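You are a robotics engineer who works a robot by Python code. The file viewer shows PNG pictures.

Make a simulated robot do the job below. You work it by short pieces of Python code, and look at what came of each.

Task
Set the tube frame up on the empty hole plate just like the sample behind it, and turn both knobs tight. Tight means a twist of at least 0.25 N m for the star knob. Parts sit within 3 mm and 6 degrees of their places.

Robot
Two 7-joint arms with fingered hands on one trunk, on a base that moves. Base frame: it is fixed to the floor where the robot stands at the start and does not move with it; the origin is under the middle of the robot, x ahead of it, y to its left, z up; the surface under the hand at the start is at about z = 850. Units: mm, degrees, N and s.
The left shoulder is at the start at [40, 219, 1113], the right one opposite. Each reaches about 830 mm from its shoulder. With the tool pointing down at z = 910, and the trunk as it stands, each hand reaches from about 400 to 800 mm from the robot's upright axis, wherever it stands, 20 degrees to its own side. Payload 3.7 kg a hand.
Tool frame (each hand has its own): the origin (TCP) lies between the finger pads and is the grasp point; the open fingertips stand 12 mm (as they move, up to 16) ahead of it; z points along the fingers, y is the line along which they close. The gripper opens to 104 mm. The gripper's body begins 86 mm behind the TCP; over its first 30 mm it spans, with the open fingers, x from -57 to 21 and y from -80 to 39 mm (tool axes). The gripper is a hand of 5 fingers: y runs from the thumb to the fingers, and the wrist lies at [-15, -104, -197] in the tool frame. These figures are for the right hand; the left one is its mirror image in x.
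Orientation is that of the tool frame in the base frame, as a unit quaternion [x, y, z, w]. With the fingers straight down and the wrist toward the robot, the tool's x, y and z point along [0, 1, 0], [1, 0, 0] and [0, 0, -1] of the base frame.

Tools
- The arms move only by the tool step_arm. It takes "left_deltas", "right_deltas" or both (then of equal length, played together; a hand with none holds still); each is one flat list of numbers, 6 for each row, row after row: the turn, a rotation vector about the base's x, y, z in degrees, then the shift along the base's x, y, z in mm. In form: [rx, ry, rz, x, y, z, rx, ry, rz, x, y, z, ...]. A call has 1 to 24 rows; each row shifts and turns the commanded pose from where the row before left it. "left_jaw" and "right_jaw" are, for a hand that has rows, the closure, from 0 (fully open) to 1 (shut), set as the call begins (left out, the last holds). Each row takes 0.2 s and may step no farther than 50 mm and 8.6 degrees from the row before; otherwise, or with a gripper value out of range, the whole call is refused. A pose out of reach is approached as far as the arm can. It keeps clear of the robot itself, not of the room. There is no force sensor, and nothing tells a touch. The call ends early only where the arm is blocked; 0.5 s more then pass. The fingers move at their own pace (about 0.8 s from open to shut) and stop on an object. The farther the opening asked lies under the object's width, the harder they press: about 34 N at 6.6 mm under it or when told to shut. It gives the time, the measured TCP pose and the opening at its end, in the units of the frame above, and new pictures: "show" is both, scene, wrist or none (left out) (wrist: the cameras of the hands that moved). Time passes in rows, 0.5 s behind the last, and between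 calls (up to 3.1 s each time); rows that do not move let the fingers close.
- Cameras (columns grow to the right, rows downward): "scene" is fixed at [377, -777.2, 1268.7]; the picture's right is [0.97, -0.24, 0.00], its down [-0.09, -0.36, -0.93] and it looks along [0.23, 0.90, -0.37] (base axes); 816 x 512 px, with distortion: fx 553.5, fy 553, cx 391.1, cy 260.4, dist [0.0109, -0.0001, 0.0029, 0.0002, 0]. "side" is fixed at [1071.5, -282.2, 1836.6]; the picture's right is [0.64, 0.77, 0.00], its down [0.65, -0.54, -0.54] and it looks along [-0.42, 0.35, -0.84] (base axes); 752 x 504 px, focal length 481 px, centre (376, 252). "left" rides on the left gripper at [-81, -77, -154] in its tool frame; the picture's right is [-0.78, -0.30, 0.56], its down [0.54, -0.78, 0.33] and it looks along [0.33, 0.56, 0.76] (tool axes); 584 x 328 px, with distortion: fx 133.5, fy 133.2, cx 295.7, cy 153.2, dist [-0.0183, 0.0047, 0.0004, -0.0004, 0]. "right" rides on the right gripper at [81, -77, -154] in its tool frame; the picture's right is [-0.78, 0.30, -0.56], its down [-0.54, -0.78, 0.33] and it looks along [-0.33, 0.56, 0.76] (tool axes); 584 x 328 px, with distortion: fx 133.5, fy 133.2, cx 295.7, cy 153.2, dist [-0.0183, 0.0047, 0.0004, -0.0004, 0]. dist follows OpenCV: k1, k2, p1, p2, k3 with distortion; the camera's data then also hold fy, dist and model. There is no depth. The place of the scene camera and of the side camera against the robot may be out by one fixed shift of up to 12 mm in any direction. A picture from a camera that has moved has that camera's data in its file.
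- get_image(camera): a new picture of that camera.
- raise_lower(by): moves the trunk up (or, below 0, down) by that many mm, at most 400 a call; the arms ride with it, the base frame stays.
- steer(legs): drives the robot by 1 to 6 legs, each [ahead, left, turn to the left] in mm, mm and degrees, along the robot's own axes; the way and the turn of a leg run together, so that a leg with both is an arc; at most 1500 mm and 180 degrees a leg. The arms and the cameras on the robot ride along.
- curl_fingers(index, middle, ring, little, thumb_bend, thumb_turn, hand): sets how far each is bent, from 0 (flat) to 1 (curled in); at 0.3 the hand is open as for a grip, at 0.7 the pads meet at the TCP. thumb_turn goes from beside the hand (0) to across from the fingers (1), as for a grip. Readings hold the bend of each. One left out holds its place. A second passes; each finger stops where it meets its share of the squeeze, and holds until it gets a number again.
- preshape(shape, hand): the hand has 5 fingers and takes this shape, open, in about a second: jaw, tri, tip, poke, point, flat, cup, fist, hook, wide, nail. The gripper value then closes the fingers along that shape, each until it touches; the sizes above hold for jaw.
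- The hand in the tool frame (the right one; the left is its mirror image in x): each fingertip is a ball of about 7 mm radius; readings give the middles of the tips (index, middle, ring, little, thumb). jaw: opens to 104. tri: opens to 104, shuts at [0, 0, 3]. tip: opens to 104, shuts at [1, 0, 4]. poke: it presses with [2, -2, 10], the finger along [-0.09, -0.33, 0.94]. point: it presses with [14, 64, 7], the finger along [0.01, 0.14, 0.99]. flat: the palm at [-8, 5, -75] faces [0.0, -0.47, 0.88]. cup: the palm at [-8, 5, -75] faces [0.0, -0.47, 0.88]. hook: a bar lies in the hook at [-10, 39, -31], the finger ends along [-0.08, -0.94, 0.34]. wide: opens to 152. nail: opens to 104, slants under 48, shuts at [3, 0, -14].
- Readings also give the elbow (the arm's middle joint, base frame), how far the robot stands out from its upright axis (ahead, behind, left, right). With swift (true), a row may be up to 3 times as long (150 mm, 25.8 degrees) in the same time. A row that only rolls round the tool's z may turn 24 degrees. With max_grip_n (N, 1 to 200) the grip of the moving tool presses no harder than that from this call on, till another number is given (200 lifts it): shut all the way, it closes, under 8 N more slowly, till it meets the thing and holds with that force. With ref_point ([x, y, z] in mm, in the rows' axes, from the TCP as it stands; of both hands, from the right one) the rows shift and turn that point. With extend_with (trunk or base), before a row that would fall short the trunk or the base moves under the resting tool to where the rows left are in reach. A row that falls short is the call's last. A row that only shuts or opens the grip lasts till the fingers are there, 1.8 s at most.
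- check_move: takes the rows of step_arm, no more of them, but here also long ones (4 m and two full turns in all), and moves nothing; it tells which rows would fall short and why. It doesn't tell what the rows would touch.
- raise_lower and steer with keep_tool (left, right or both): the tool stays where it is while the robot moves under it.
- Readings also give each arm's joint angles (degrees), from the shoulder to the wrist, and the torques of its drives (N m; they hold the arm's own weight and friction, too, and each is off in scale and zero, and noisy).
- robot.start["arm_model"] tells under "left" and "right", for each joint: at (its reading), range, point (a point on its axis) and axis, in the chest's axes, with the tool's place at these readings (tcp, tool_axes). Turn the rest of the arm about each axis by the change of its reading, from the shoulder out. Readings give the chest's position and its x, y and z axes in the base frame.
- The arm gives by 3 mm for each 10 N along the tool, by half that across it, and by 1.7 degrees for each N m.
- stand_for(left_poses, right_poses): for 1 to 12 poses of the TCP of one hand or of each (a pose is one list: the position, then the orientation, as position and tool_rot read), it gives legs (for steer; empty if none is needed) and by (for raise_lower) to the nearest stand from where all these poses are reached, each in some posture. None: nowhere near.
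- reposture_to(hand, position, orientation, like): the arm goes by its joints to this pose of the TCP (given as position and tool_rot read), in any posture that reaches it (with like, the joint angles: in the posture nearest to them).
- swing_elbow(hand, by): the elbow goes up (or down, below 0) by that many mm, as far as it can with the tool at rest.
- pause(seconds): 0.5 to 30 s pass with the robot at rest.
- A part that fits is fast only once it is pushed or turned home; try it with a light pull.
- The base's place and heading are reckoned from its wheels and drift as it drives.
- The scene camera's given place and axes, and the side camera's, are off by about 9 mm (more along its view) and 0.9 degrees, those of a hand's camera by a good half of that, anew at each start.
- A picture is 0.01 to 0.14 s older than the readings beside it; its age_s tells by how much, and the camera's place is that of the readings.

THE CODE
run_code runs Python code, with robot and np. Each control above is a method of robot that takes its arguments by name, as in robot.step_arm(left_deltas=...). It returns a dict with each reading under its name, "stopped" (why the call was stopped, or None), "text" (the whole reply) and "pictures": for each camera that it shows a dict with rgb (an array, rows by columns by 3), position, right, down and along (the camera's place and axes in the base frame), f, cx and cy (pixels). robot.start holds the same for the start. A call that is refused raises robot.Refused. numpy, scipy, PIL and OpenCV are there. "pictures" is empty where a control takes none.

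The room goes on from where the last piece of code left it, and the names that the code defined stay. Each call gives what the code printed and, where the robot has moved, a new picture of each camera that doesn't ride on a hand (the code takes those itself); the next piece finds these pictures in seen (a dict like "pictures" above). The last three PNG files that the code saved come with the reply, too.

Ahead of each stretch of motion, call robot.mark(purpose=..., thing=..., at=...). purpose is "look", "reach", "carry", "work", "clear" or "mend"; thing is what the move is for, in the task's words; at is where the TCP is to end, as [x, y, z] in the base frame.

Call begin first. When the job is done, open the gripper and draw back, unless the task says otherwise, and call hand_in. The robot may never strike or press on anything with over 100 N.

Request:
begin()

```text
The code runs in /workdir/runs/start0.
time_s: 0.0
left_position: [401.3, 327.8, 1191.7]
left_tool_rot: [0.706, 0.708, 0.001, -0.001]
left_finger_gap: 103.6
left_shape: jaw
left_bend: [0.3, 0.3, 0.3, 0.3, 0.3, 0.97]
left_fingertips: [[-5.9, 58.4, 3.0], [10.1, 59.5, 4.4], [27.6, 60.3, 0.8], [43.4, 56.9, -19.1], [-0.3, -59.3, 1.8]]
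left_joint angles: [-2.6, 120.8, 37.5, 106.7, 110.9, -77.8, 34.0]
left_joint torques: [6.45, 9.27, 5.96, -3.27, -0.43, 0.62, -0.1]
left_elbow: [61.6, 485.9, 1285.1]
right_position: [425.4, -17.4, 1116.2]
right_tool_rot: [0.707, 0.707, -0.001, -0.001]
right_finger_gap: 103.7
right_shape: jaw
right_bend: [0.3, 0.3, 0.3, 0.3, 0.3, 0.97]
right_fingertips: [[6.2, 57.6, 2.2], [-10.7, 58.7, 4.3], [-28.2, 59.6, 0.3], [-43.2, 58.0, -18.6], [0.6, -59.0, 1.8]]
right_joint angles: [111.4, 21.3, -73.8, 108.2, -100.9, 104.1, -96.5]
right_joint torques: [13.17, 0.25, 5.68, -2.9, -0.74, -0.08, -0.01]
right_elbow: [322.0, -317.2, 1226.7]
trunk travel left (down, up): [-350.0, 121.0]
robot x, y, heading: [-4.0, 1.7, 0.0]
stands out: [502.0, 374.0, 565.0, 379.0]
chest position: [2.0, 1.6, 1111.8]
chest axes: [[1.0, 0.0, -0.0011], [0.0, 1.0, -0.0014], [0.0011, 0.0014, 1.0]]
at 0 s; pictures: scene, side
```

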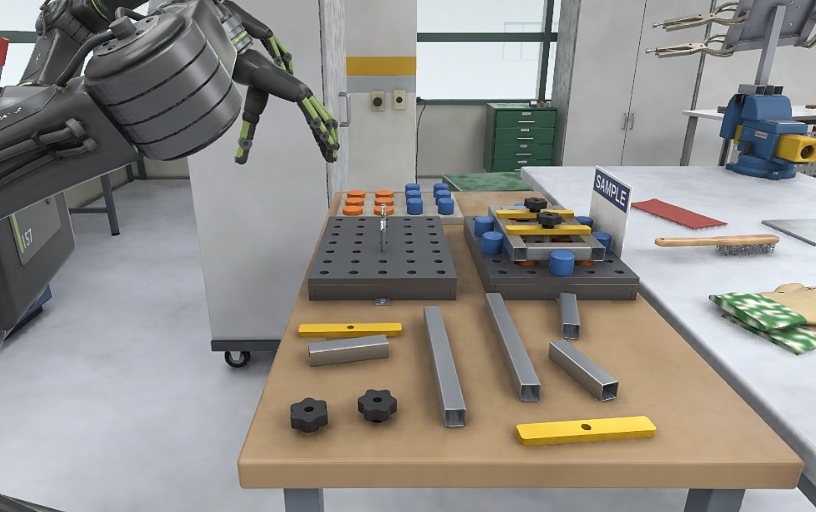

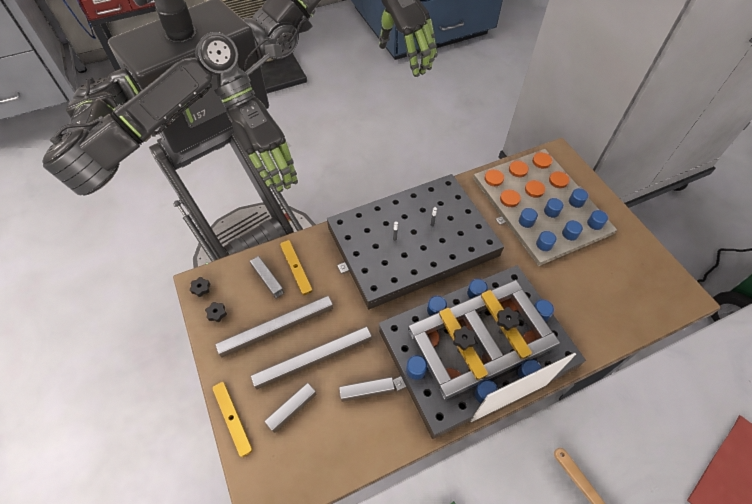

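```python
import cv2, json
from PIL import Image
print(robot.start.keys())
for k,v in robot.start.items():
    if k not in('pictures','text'): print(k, v)
pics={c:robot.get_image(camera=c) for c in ['scene','side','left','right']}
for c,p in pics.items():
    print(c, p.keys())
    pp=p['pictures'][c]
    print({k:v for k,v in pp.items() if k!='rgb'})
P={c:pics[c]['pictures'][c] for c in pics}
def crop(img,box,s,name):
    im=Image.fromarray(img).crop(box)
    im=im.resize((int(im.width*s),int(im.height*s)),Image.LANCZOS); im.save(name)
crop(P['side']['rgb'],(360,240,600,450),5,'a.png')
crop(P['scene']['rgb'],(440,160,660,310),6,'b.png')
Image.fromarray(np.vstack([P['left']['rgb'],P['right']['rgb']])).resize((1168,1312),Image.LANCZOS).save('c.png')
```

```text
dict_keys(['stopped', 'text', 'time_s', 'left_position', 'left_tool_rot', 'left_finger_gap', 'left_shape', 'left_bend', 'left_fingertips', 'left_joint angles', 'left_joint torques', 'left_elbow', 'right_position', 'right_tool_rot', 'right_finger_gap', 'right_shape', 'right_bend', 'right_fingertips', 'right_joint angles', 'right_joint torques', 'right_elbow', 'trunk travel left (down, up)', 'robot x, y, heading', 'stands out', 'chest position', 'chest axes', 'pictures', 'arm_model'])
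stopped None
time_s 0.0
left_position [401.3, 327.8, 1191.7]
left_tool_rot [0.706, 0.708, 0.001, -0.001]
left_finger_gap 103.6
left_shape jaw
left_bend [0.3, 0.3, 0.3, 0.3, 0.3, 0.97]
left_fingertips [[-5.9, 58.4, 3.0], [10.1, 59.5, 4.4], [27.6, 60.3, 0.8], [43.4, 56.9, -19.1], [-0.3, -59.3, 1.8]]
left_joint angles [-2.6, 120.8, 37.5, 106.7, 110.9, -77.8, 34.0]
left_joint torques [6.45, 9.27, 5.96, -3.27, -0.43, 0.62, -0.1]
left_elbow [61.6, 485.9, 1285.1]
right_position [425.4, -17.4, 1116.2]
right_tool_rot [0.707, 0.707, -0.001, -0.001]
right_finger_gap 103.7
right_shape jaw
right_bend [0.3, 0.3, 0.3, 0.3, 0.3, 0.97]
right_fingertips [[6.2, 57.6, 2.2], [-10.7, 58.7, 4.3], [-28.2, 59.6, 0.3], [-43.2, 58.0, -18.6], [0.6, -59.0, 1.8]]
right_joint angles [111.4, 21.3, -73.8, 108.2, -100.9, 104.1, -96.5]
right_joint torques [13.17, 0.25, 5.68, -2.9, -0.74, -0.08, -0.01]
right_elbow [322.0, -317.2, 1226.7]
trunk travel left (down, up) [-350.0, 121.0]
robot x, y, heading [-4.0, 1.7, 0.0]
stands out [502.0, 374.0, 565.0, 379.0]
chest position [2.0, 1.6, 1111.8]
chest axes [[1.0, 0.0, -0.0011], [0.0, 1.0, -0.0014], [0.0011, 0.0014, 1.0]]
arm_model {'left': {'at': [-2.58, 120.82, 37.52, 106.71, 110.87, -77.79, 34.0], 'range': [[-66.0, 170.0], [-23.0, 147.0], [-147.0, 147.0], [2.0, 144.0], [-164.0, 164.0], [-115.0, 115.0], [-172.0, 172.0]], 'point': [[38.7, 149.1, 0.8], [38.7, 217.6, 0.9], [40.9, 299.3, 49.7], [62.2, 483.6, 173.4], [139.9, 447.0, 215.9], [294.0, 338.3, 279.5], [327.2, 338.3, 235.6]], 'axis': [[0.0, -1.0, -0.0014], [0.999, 0.0001, -0.0438], [-0.0225, -0.8581, -0.513], [0.5786, 0.4073, -0.7066], [-0.7744, 0.5463, -0.3192], [-0.4453, -0.829, -0.3383], [-0.6031, -0.0016, 0.7977]], 'slides': [False, False, False, False, False, False, False], 'tcp': [398.8, 323.6, 82.4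], 'tool_axes': [[-0.0009, 1.0, 0.0014], [1.0, 0.0009, 0.0016], [0.0016, 0.0014, -1.0]]}, 'right': {'at': [111.4, 21.29, -73.84, 108.19, -100.92, 104.08, -96.49], 'range': [[-66.0, 170.0], [-23.0, 147.0], [-147.0, 147.0], [2.0, 144.0], [-164.0, 164.0], [-115.0, 115.0], [-172.0, 172.0]], 'point': [[38.7, -152.1, 0.4], [38.7, -220.7, 0.3], [121.3, -255.2, 32.7], [318.3, -318.1, 116.1], [330.6, -229.1, 149.5], [318.8, -37.4, 201.7], [352.0, -37.3, 157.9]], 'axis': [[0.0, -1.0, -0.0014], [0.3659, 0.0013, -0.9306], [0.8671, -0.3635, 0.3405], [-0.4455, -0.2605, 0.8566], [-0.0591, 0.9632, 0.2622], [-0.7927, 0.1143, -0.5988], [0.6029, 0.0015, -0.7979]], 'slides': [False, False, False, False, False, False, False], 'tcp': [423.5, -22.0, 4.7], 'tool_axes': [[0.0001, 1.0, 0.0019], [1.0, -0.0001, 0.0013], [0.0013, 0.0019, -1.0]]}}
scene dict_keys(['stopped', 'text', 'taken', 'pictures'])
{'position': array([ 377. , -777.2, 1268.7]), 'right': array([ 0.9697, -0.2441,  0.    ]), 'down': array([-0.0901, -0.358 , -0.9294]), 'along': array([ 0.2269,  0.9012, -0.3692]), 'f': 553.5, 'cx': 391.1, 'cy': 260.4, 'fy': 553.0, 'dist': array([ 0.0109, -0.0001,  0.0029,  0.0002,  0.    ]), 'model': 'radial', 'age_s': 0.097}
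side dict_keys(['stopped', 'text', 'taken', 'pictures'])
{'position': array([1071.5, -282.2, 1836.6]), 'right': array([0.6398, 0.7685, 0.    ]), 'down': array([ 0.6466, -0.5383, -0.5405]), 'along': array([-0.4154,  0.3458, -0.8414]), 'f': 480.8, 'cx': 376.0, 'cy': 252.0, 'age_s': 0.088}
left dict_keys(['stopped', 'text', 'taken', 'pictures'])
{'position': array([ 325.3,  244.7, 1347.8]), 'right': array([-0.2959, -0.7767, -0.556 ]), 'down': array([-0.7769,  0.5343, -0.333 ]), 'along': array([ 0.5557,  0.3335, -0.7615]), 'f': 133.5, 'cx': 295.7, 'cy': 153.2, 'fy': 133.2, 'dist': array([-0.0183,  0.0047,  0.0004, -0.0004,  0.    ]), 'model': 'radial', 'age_s': 0.033}
right dict_keys(['stopped', 'text', 'taken', 'pictures'])
{'position': array([ 349.1,   62.2, 1269.5]), 'right': array([ 0.2965, -0.7758,  0.557 ]), 'down': array([-0.7771, -0.535 , -0.3314]), 'along': array([ 0.5551, -0.3346, -0.7615]), 'f': 133.5, 'cx': 295.7, 'cy': 153.2, 'fy': 133.2, 'dist': array([-0.0183,  0.0047,  0.0004, -0.0004,  0.    ]), 'model': 'radial', 'age_s': 0.037}
at 0 s; pictures: a.png, b.png, c.png
```

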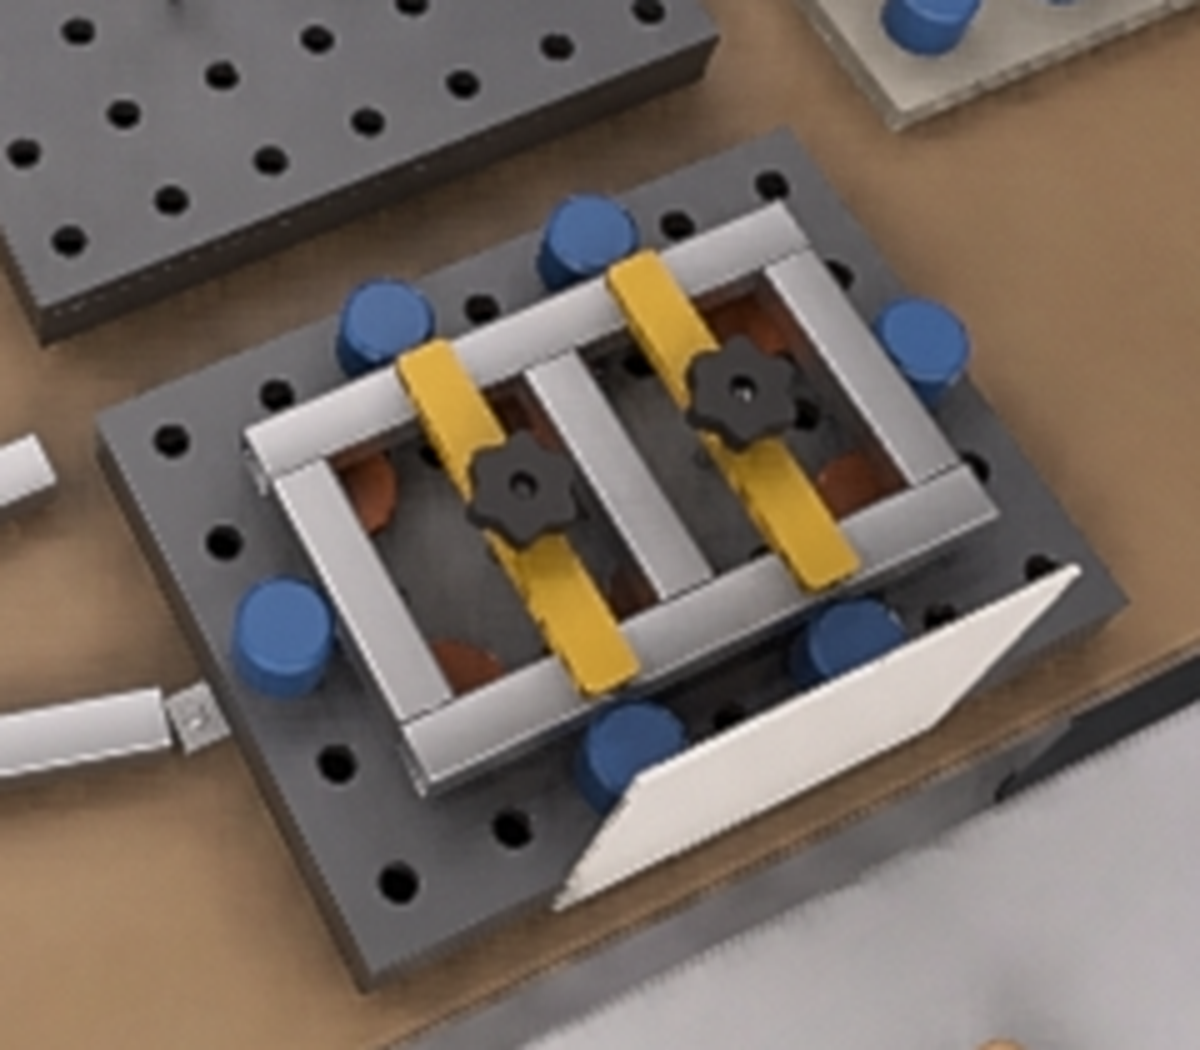

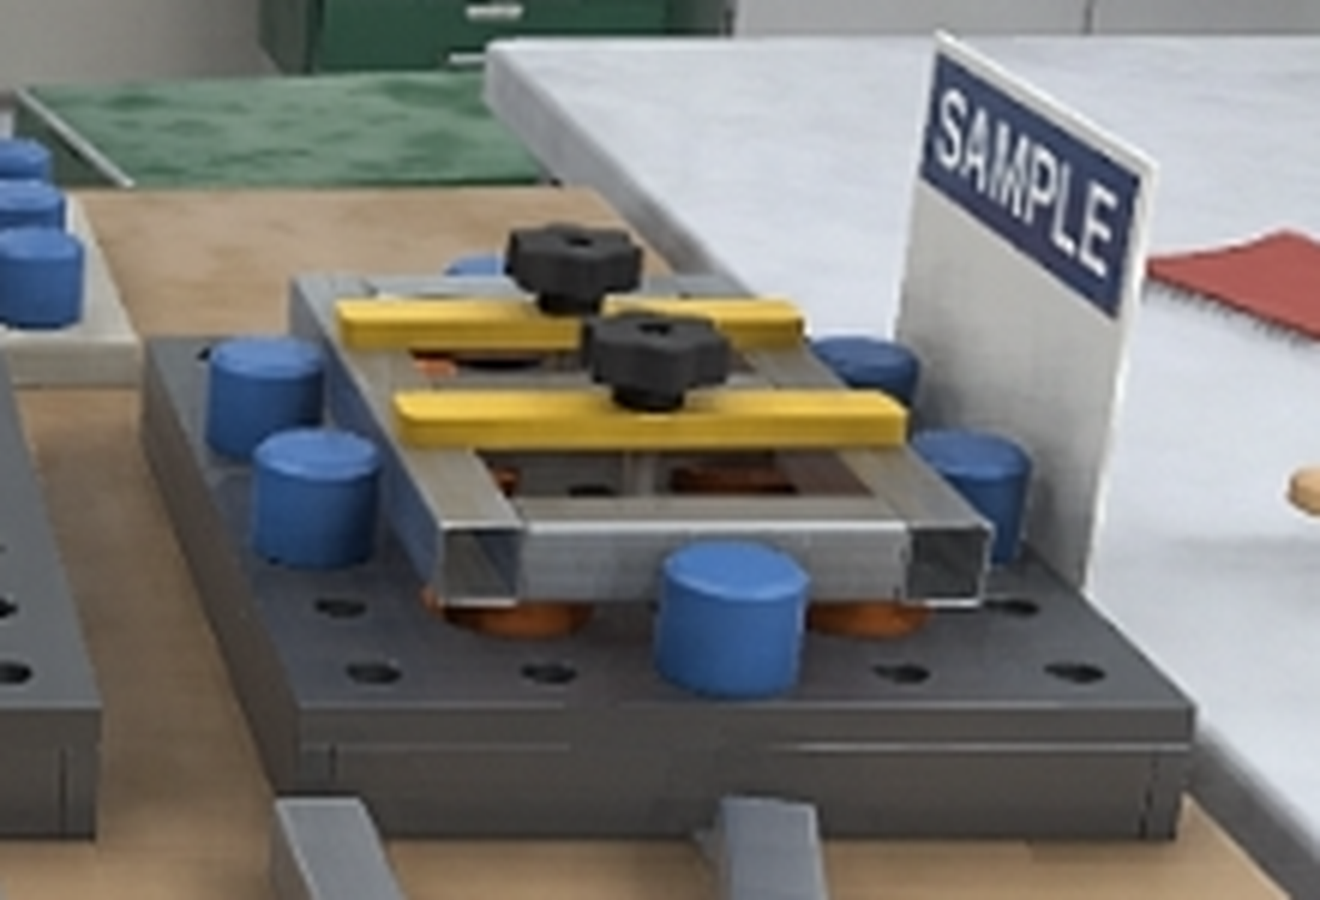

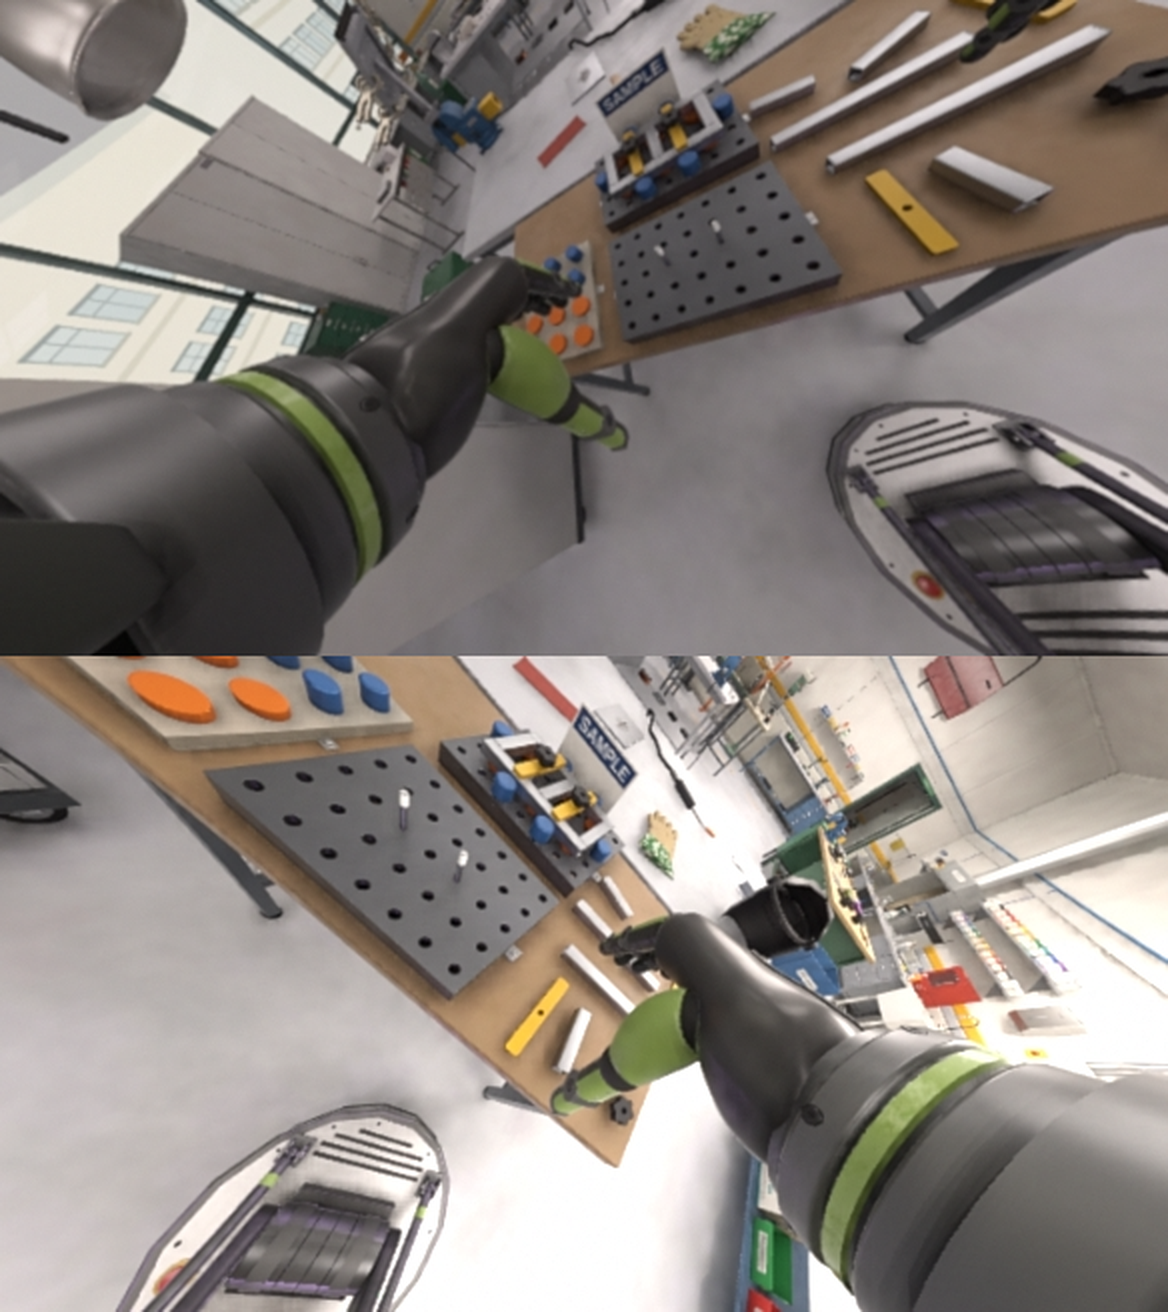

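```python
def grab(c,n=6):
    ims=[];p=None
    for i in range(n):
        p=robot.get_image(camera=c)['pictures'][c]; ims.append(p['rgb'].astype(float))
    p=dict(p); p['std']=np.std(ims,0).mean(); p['rgb']=np.clip(np.mean(ims,0)+.5,0,255).astype(np.uint8); return p
P0={c:grab(c) for c in ['scene','side','left','right']}
print({c:P0[c]['std'] for c in P0})
crop(P0['side']['rgb'],(310,130,630,320),4.5,'a.png')
crop(P0['scene']['rgb'],(290,170,490,320),6,'b.png')
crop(P0['side']['rgb'],(170,220,420,470),5,'c.png')
```

```text
{'scene': np.float64(0.6627646241019854), 'side': np.float64(0.6631961355499169), 'left': np.float64(5.385919055464336), 'right': np.float64(3.1849654556675864)}
at 0 s; pictures: a.png, b.png, c.png
```

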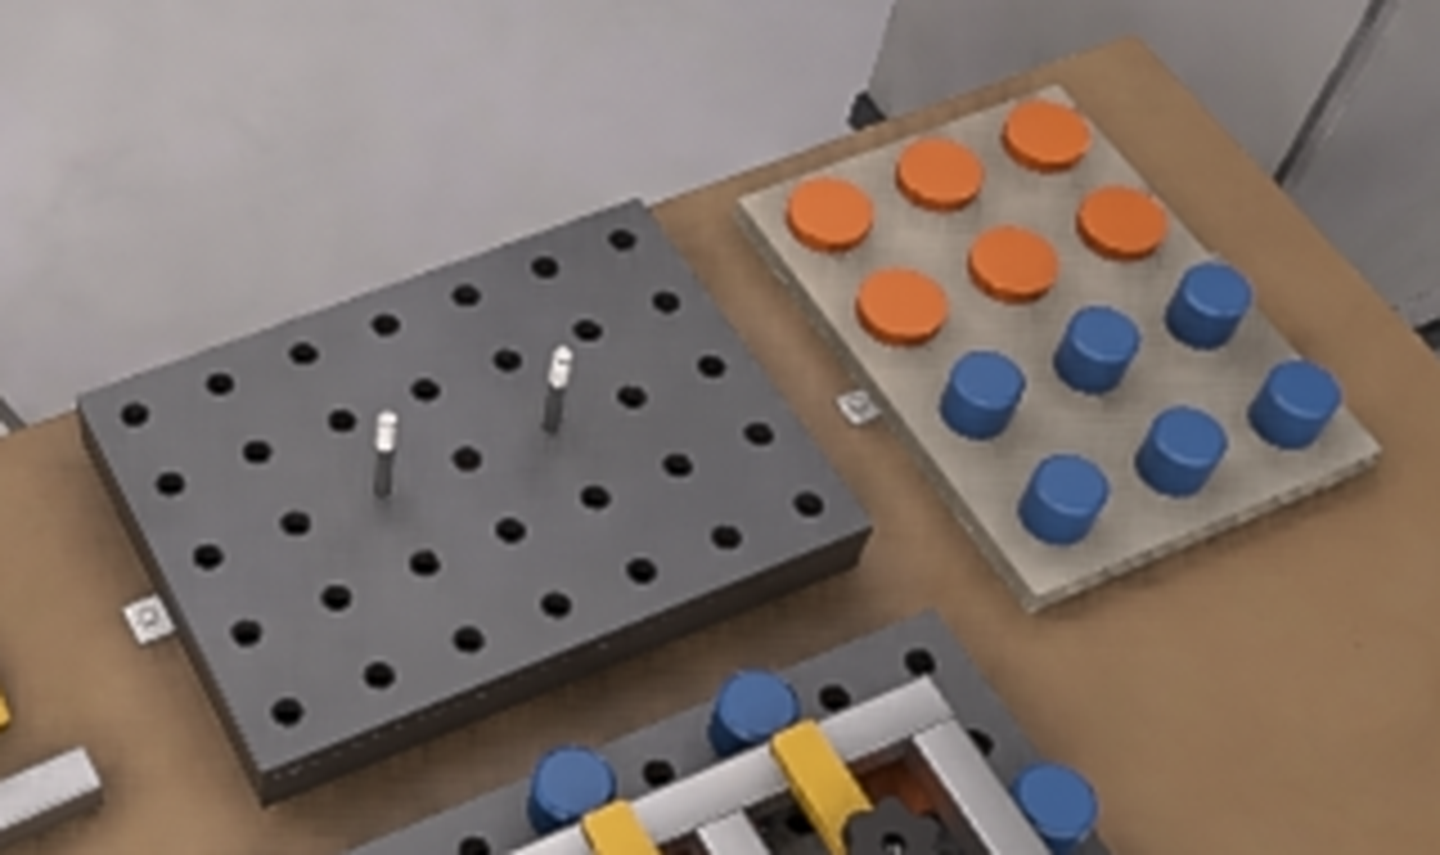

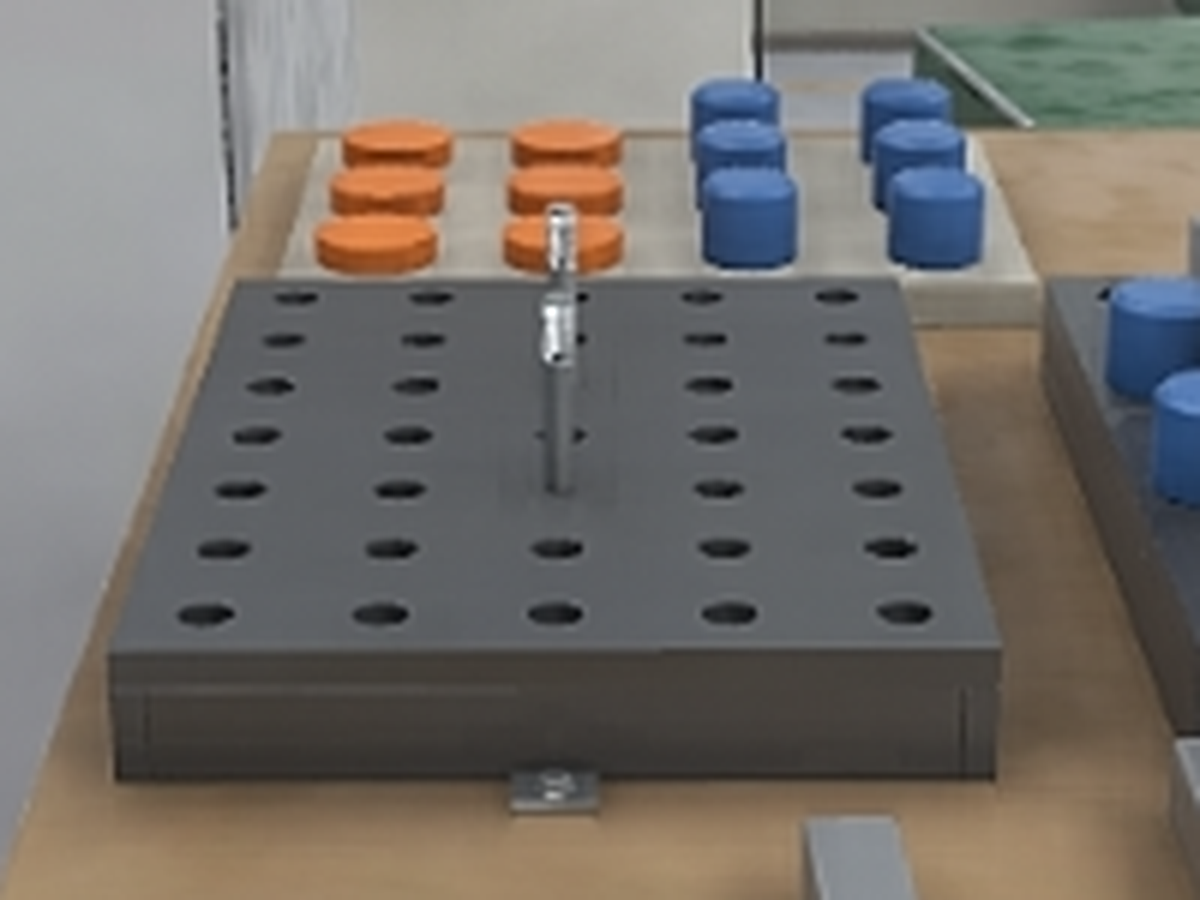

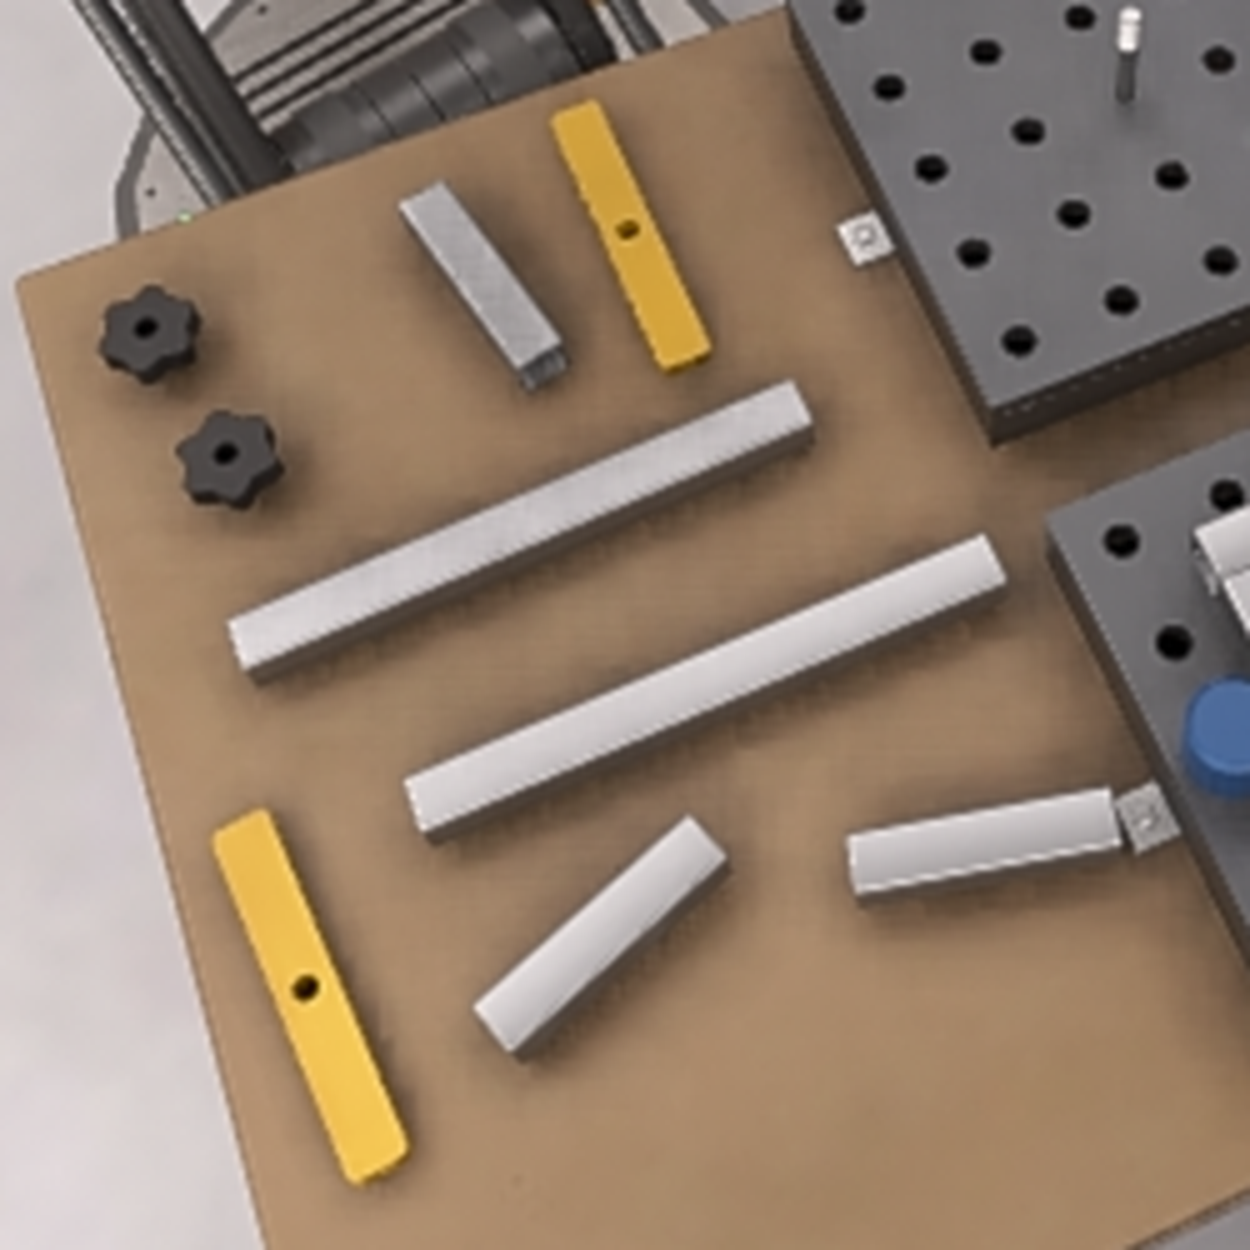

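```python
from scipy.spatial.transform import Rotation as Rot
from scipy.optimize import least_squares
from scipy import ndimage as ndi
np.set_printoptions(precision=2,suppress=True,linewidth=160)
def camR(p):
    R=np.array([p['right'],p['down'],p['along']],float); U,_,V=np.linalg.svd(R); return U@V
def proj(p,X):
    X=np.atleast_2d(np.array(X,float)); R=camR(p); q=(X-p['position'])@R.T
    x=q[:,0]/q[:,2]; y=q[:,1]/q[:,2]
    d=p.get('dist')
    if d is not None:
        r2=x*x+y*y; k=1+d[0]*r2+d[1]*r2**2+d[4]*r2**3
        x,y=x*k+2*d[2]*x*y+d[3]*(r2+2*x*x), y*k+d[2]*(r2+2*y*y)+2*d[3]*x*y
    return np.c_[p['f']*x+p['cx'],p.get('fy',p['f'])*y+p['cy']]
def ray(p,uv):
    uv=np.atleast_2d(np.array(uv,float))
    xd=(uv[:,0]-p['cx'])/p['f']; yd=(uv[:,1]-p['cy'])/p.get('fy',p['f'])
    x,y=xd.copy(),yd.copy(); d=p.get('dist')
    if d is not None:
        for i in range(50):
            r2=x*x+y*y; k=1+d[0]*r2+d[1]*r2**2+d[4]*r2**3
            x,y=(xd-2*d[2]*x*y-d[3]*(r2+2*x*x))/k,(yd-d[2]*(r2+2*y*y)-2*d[3]*x*y)/k
    v=np.c_[x,y,np.ones(len(x))]@camR(p); return v/np.linalg.norm(v,axis=1)[:,None]
def onz(p,uv,z):
    v=ray(p,uv); t=(z-p['position'][2])/v[:,2]; return p['position']+v*t[:,None]
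def tri(obs):
    A=np.zeros((3,3));b=np.zeros(3)
    for p,uv in obs:
        v=ray(p,uv)[0]; M=np.eye(3)-np.outer(v,v); A+=M; b+=M@p['position']
    X=np.linalg.solve(A,b); return X,[ (proj(p,X)[0]-uv).round(1).tolist() for p,uv in obs]
def c2p(box,s,uv): # crop px -> image px (pixel centres at integers)
    uv=np.array(uv,float); return uv/s+np.array(box[:2])-0.5
sb=(310,130);cb=(290,170)
for a,b in [((134,413),(206,614)),((287,711),(903,612)),((622,239),(296,297)),((808,504),(837,296)),((386,414),(558,297)),((562,350),(562,207))]:
    print(tri([(P0['side'],c2p(sb,4.5,a)),(P0['scene'],c2p(cb,6,b))]))
```

```text
(array([480.77,  92.99, 900.16]), [[-0.3, -1.4], [1.7, 1.3]])
(array([672.93,  41.06, 901.6 ]), [[-0.2, -2.2], [2.5, 1.6]])
(array([555.91, 384.64, 897.89]), [[-0.6, -2.7], [2.5, 1.9]])
(array([749.03, 331.82, 899.41]), [[-0.5, -3.3], [2.9, 2.0]])
(array([601.2 , 164.93, 963.12]), [[-0.3, -1.7], [1.7, 1.3]])
(array([626.52, 262.1 , 962.3 ]), [[-0.4, -2.2], [2.1, 1.6]])
at 0 s; pictures: none, as the robot has not moved
```

```python
def plate_pts(x0,y0,z0,th,ij):
    ij=np.atleast_2d(np.array(ij,float)); c,s=np.cos(np.radians(th)),np.sin(np.radians(th))
    return np.c_[x0+50*(c*ij[:,0]-s*ij[:,1]),y0+50*(s*ij[:,0]+c*ij[:,1]),np.full(len(ij),z0)]
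IJ=np.array([(i,j) for i in range(-2,3) for j in range(-3,4)])
def gray(p): return cv2.cvtColor(p['rgb'],cv2.COLOR_RGB2GRAY).astype(float)
def blob(g,uv,rx,ry,it=4):
    uv=np.array(uv,float)
    for k in range(it):
        x0,y0=int(round(uv[0])),int(round(uv[1])); R=int(max(rx,ry)*1.6)+2
        if x0-R<0 or y0-R<0 or x0+R+1>g.shape[1] or y0+R+1>g.shape[0]: return None
        ys,xs=np.mgrid[y0-R:y0+R+1,x0-R:x0+R+1]; w=g[y0-R:y0+R+1,x0-R:x0+R+1]
        d=np.hypot((xs-uv[0])/rx,(ys-uv[1])/ry)
        bg=np.median(w[(d>1)&(d<1.6)]); dark=np.percentile(w[d<1],3)
        if bg-dark<12: return None
        ww=np.clip((bg-w)/(bg-dark)-0.2,0,0.5)*(d<1.05)
        if ww.sum()==0: return None
        uv=np.array([(ww*xs).sum(),(ww*ys).sum()])/ww.sum()
    return uv
def overlay(p,pts,box,s,name=None,col=(255,0,0),lines=None):
    im=np.array(Image.fromarray(p['rgb']).crop(box).resize((int((box[2]-box[0])*s),int((box[3]-box[1])*s)),Image.LANCZOS))
    f=lambda u:((np.array(u)+0.5-np.array(box[:2]))*s)
    for u in pts:
        if u is None: continue
        q=f(u); cv2.drawMarker(im,(int(q[0]),int(q[1])),col,cv2.MARKER_CROSS,9,1)
    for L in (lines or []):
        q=np.array([f(u) for u in L]); cv2.polylines(im,[(q*16).astype(np.int32)],False,(0,255,0),1,cv2.LINE_AA,4)
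    if name: Image.fromarray(im).save(name)
    return im
corn={'side':[c2p(sb,4.5,a) for a in [(134,413),(287,711),(622,239),(808,504)]],
'scene':[c2p(cb,6,a) for a in [(206,614),(903,612),(296,297),(837,296)]],
'left':[c2p((0,0),2,a) for a in [(813,266),(761,176),(630,326),(618,252)]],
'right':[c2p((0,0),2,(a[0],a[1]-656)) for a in [(454,969),(542,898),(254,785),(411,759)]]}
cij=np.array([(-2,-3),(2,-3),(-2,3),(2,3)],float)
def undist(p,uv):
    v=ray(p,uv)@camR(p).T; return v[:,:2]/v[:,2:]
obs0={}
ims=[]
for c in corn:
    p=P0[c]; H,_=cv2.findHomography(cij,undist(p,corn[c]))
    n=cv2.perspectiveTransform(IJ[None].astype(float),H)[0]
    uv=proj(p,p['position']+np.c_[n,np.ones(len(n))]@camR(p)*100)
    g=gray(p); o=[]
    r={'side':(5.5,5),'scene':(6,3),'left':(4,3.5),'right':(4.5,4)}[c]
    for ij,u in zip(IJ,uv):
        if ij[0]==0 and abs(ij[1])==1: continue
        if c=='scene' and ij[0]==0 and ij[1]>-2: continue
        b=blob(g,u,*r)
        if b is not None and np.linalg.norm(b-u)<2.5: o.append((ij,b))
    obs0[c]=o; print(c,len(o))
    lo=uv.min(0)-15; hi=uv.max(0)+15
    im=overlay(p,[b for _,b in o],(int(lo[0]),int(lo[1]),int(lo[0])+200,int(lo[1])+150),3.5); ims.append(im)
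Image.fromarray(np.vstack([np.hstack(ims[:2]),np.hstack(ims[2:])])).save('a.png')
```

```text
side 33
scene 30
left 23
right 33
at 0 s; pictures: a.png
```

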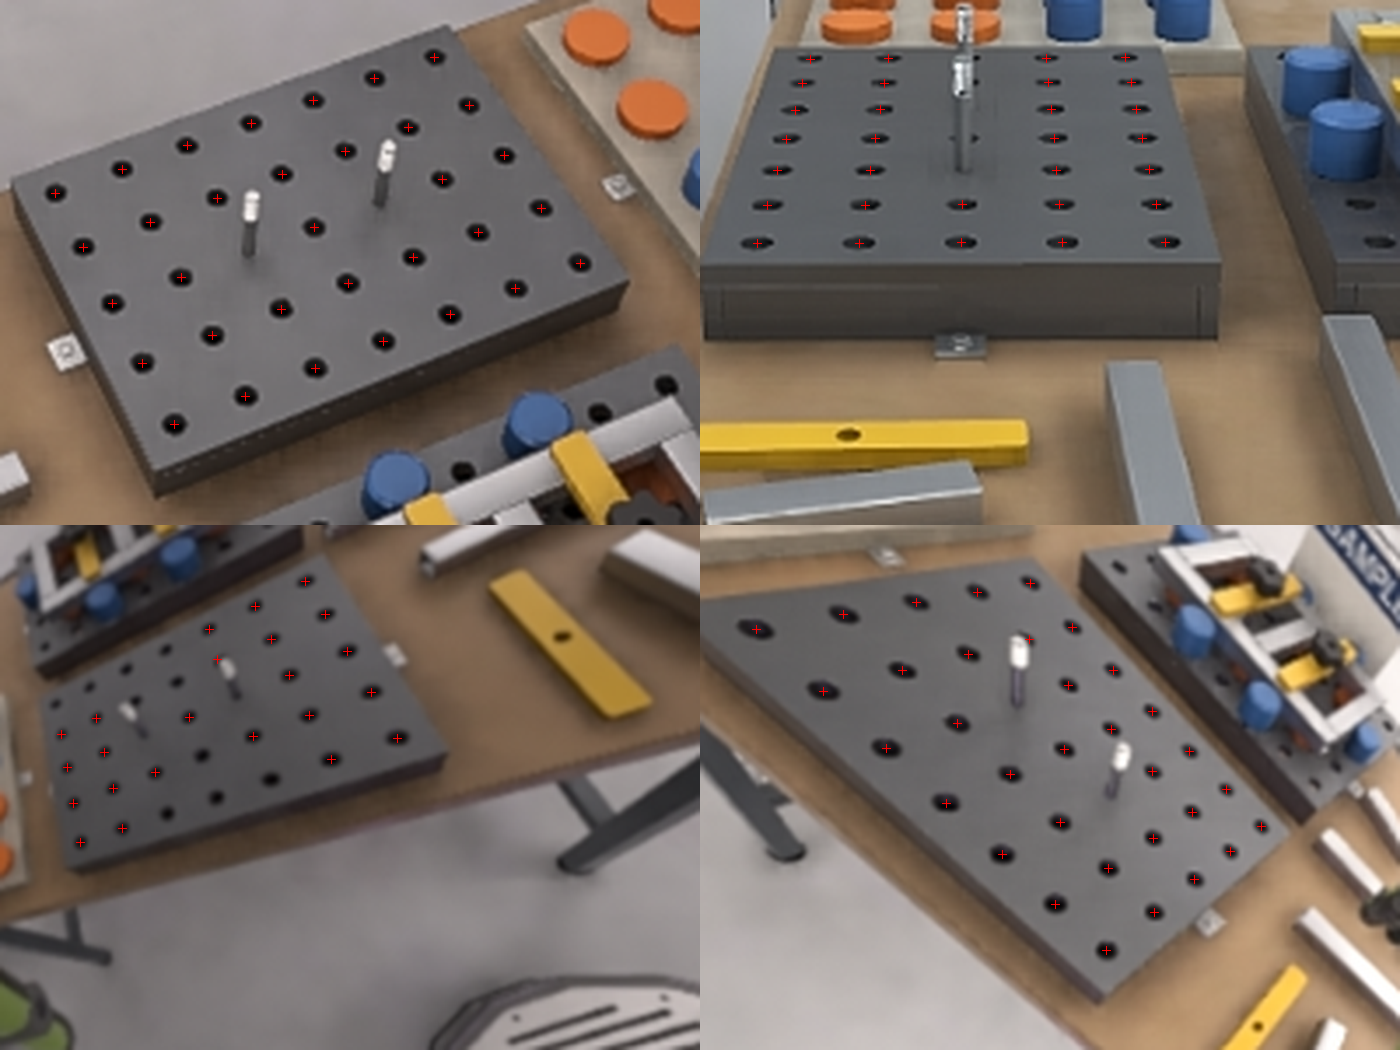

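```python
def corr(p,d):
    q=dict(p); R=camR(p); Rn=Rot.from_rotvec(np.radians(d[3:6])).as_matrix()@R
    q['right'],q['down'],q['along']=Rn; q['position']=p['position']+R.T@np.array(d[:3]); return q
cams=['side','scene','left','right']
def res0(v):
    r=[]
    for k,c in enumerate(cams):
        d=v[4+6*k:10+6*k]; q=corr(P0[c],d)
        r.append((proj(q,plate_pts(*v[:4],[o[0] for o in obs0[c]]))-np.array([o[1] for o in obs0[c]])).ravel()/0.2)
        r.append(d/np.array([8,8,10,.6,.6,.6] if k<2 else [3,3,3,.35,.35,.35]))
    return np.concatenate(r)
s0=least_squares(res0,np.r_[614,212,900,-14.5,np.zeros(24)])
print(s0.x[:4]); print(s0.x[4:].reshape(4,6)); print(np.sqrt(np.mean(s0.fun**2))*0.2, np.sqrt(np.diag(np.linalg.inv(s0.jac.T@s0.jac)))[:4])
C0={c:corr(P0[c],s0.x[4+6*k:10+6*k]) for k,c in enumerate(cams)}
def tips(r,h):
    R=Rot.from_quat(r[h+'_tool_rot']).as_matrix(); return np.array(r[h+'_position'])+np.array(r[h+'_fingertips'])@R.T
TT=np.vstack([tips(robot.start,'left'),tips(robot.start,'right')])
overlay(C0['scene'],proj(C0['scene'],TT),(220,20,360,180),7,'a.png')
a=overlay(C0['side'],proj(C0['side'],TT),(230,110,320,200),7)
b=overlay(C0['side'],proj(C0['side'],TT),(360,0,450,90),7)
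Image.fromarray(np.hstack([a,b])).save('b.png')
a=overlay(C0['left'],proj(C0['left'],TT),(230,110,350,240),6)
b=overlay(C0['right'],proj(C0['right'],TT),(250,110,370,240),6)
Image.fromarray(np.hstack([a,b])).save('c.png')
```

```text
[619.35 205.64 888.97 -14.44]
[[ 2.71  9.5   2.8  -0.1   0.28  0.83]
 [ 4.48 13.08 -7.58  0.11 -0.32 -0.26]
 [ 1.33  2.03 -3.58  0.26 -0.43 -0.33]
 [-0.87 -3.98 -0.31  0.63  0.37  0.1 ]]
0.14283266398883587 [2.21 2.29 2.12 0.19]
Traceback (most recent call last):
  File "code5", line 24, in <module>
    b=overlay(C0['right'],proj(C0['right'],TT),(250,110,370,240),6)
  File "code4", line 25, in overlay
    q=f(u); cv2.drawMarker(im,(int(q[0]),int(q[1])),col,cv2.MARKER_CROSS,9,1)
            ~~~~~~~~~~~~~~^^^^^^^^^^^^^^^^^^^^^^^^^^^^^^^^^^^^^^^^^^^^^^^^^^^
cv2.error: OpenCV(4.12.0) :-1: error: (-5:Bad argument) in function 'drawMarker'
> Overload resolution failed:
>  - Can't parse 'position'. Sequence item with index 0 has a wrong type
>  - Can't parse 'position'. Sequence item with index 0 has a wrong type
at 0 s; pictures: a.png, b.png
```

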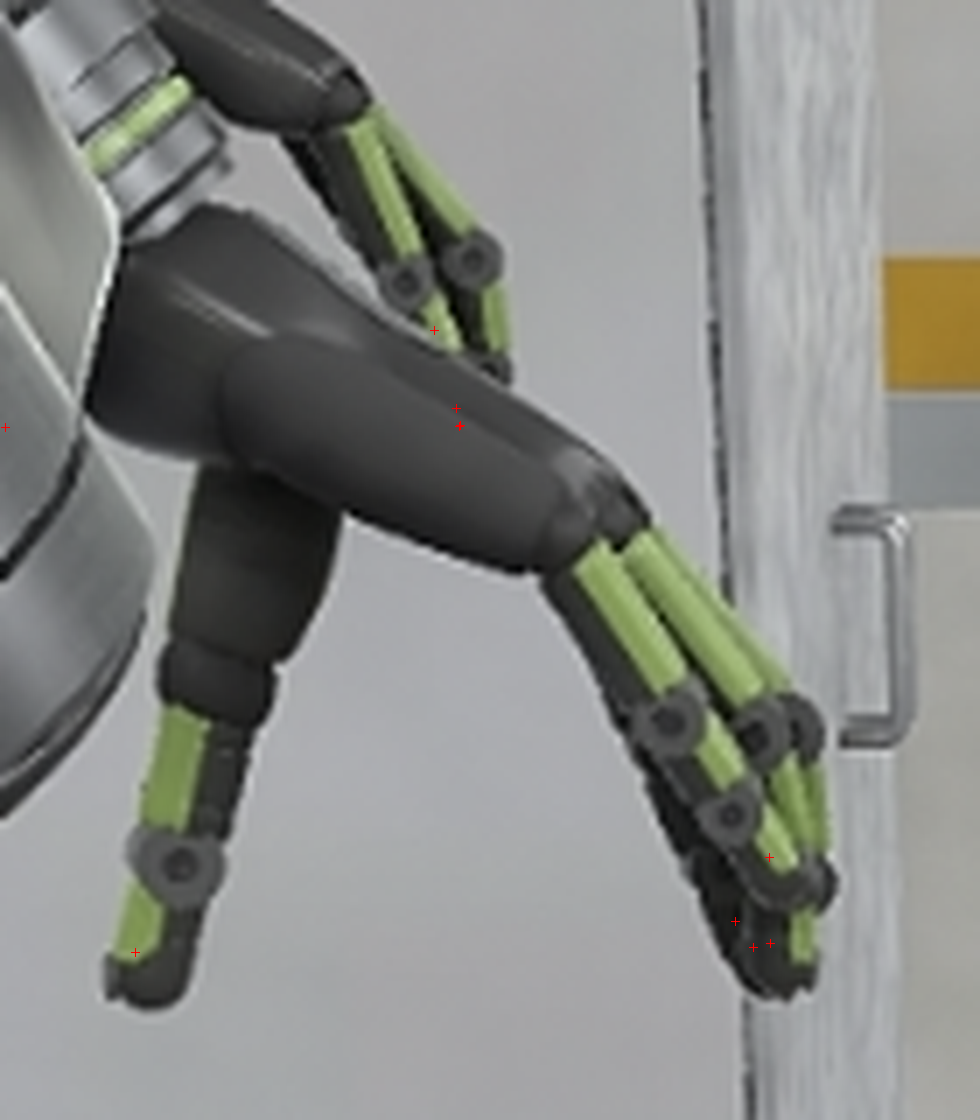

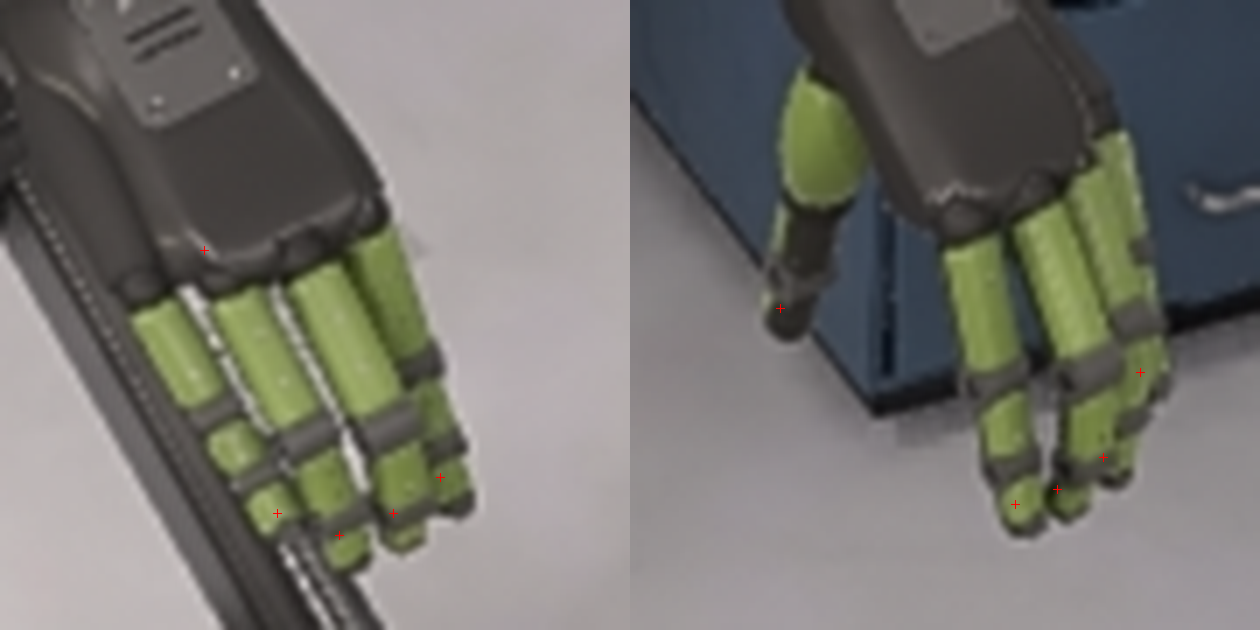

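```python
def overlay(p,pts,box,s,name=None,col=(255,0,0),lines=None):
    im=np.array(Image.fromarray(p['rgb']).crop(box).resize((int((box[2]-box[0])*s),int((box[3]-box[1])*s)),Image.LANCZOS))
    f=lambda u:np.clip(((np.array(u)+0.5-np.array(box[:2]))*s)-0.5,-1e4,1e4)
    for u in pts:
        if u is None: continue
        q=f(u); cv2.drawMarker(im,(int(round(q[0])),int(round(q[1]))),col,cv2.MARKER_CROSS,9,1)
    for L in (lines or []):
        q=np.array([f(u) for u in L]); cv2.polylines(im,[(q*16).astype(np.int32)],False,(0,255,0),1,cv2.LINE_AA,4)
    if name: Image.fromarray(im).save(name)
    return im
a=overlay(C0['left'],proj(C0['left'],TT[:5]),(230,110,350,240),6)
b=overlay(C0['right'],proj(C0['right'],TT[5:]),(250,110,370,240),6)
Image.fromarray(np.hstack([a,b])).save('c.png')
# sample holes
sh={(-2,-3):(172,440),(-1,-3):(224,543),(1,-3):(337,764),(2,-3):(398,884),(2,-2):(512,829),(-2,-2):(276,396),(-2,0):(482,309),(-2,2):(678,226),(-2,3):(772,185)}
obsS={'side':[(k,blob(gray(P0['side']),c2p((360,240),5,v),5.5,5)) for k,v in sh.items()]}
sh={(-2,-3):(375,673),(-1,-3):(549,673),(1,-3):(902,673),(2,-3):(1076,673),(-2,-2):(341,607)}
obsS['scene']=[(k,blob(gray(P0['scene']),c2p((440,160),6,v),6,3)) for k,v in sh.items()]
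print(obsS)
for k,u in obsS['side']: print(k,onz(C0['side'],u,889))
```

```text
{'side': [((-2, -3), array([393.88, 327.77])), ((-1, -3), array([404.43, 348.13])), ((1, -3), array([426.95, 392.3 ])), ((2, -3), array([439.25, 416.24])), ((2, -2), array([461.86, 405.02])), ((-2, -2), array([414.88, 318.62])), ((-2, 0), array([455.77, 301.39])), ((-2, 2), array([494.87, 284.72])), ((-2, 3), array([513.94, 276.75]))], 'scene': [((-2, -3), array([501.84, 271.9 ])), ((-1, -3), array([531.11, 271.82])), ((1, -3), array([590.11, 271.8 ])), ((2, -3), array([618.89, 271.68])), ((-2, -2), array([496.4 , 260.83]))]}
(-2, -3) [[780.53   9.13 889.  ]]
(-1, -3) [[828.87  -3.13 889.  ]]
(1, -3) [[925.66 -28.34 889.  ]]
(2, -3) [[974.31 -40.85 889.  ]]
(2, -2) [[986.25   7.6  889.  ]]
(-2, -2) [[792.52  57.68 889.  ]]
(-2, 0) [[817.69 154.48 889.  ]]
(-2, 2) [[842.46 251.49 889.  ]]
(-2, 3) [[855.24 300.04 889.  ]]
at 0 s; pictures: c.png
```

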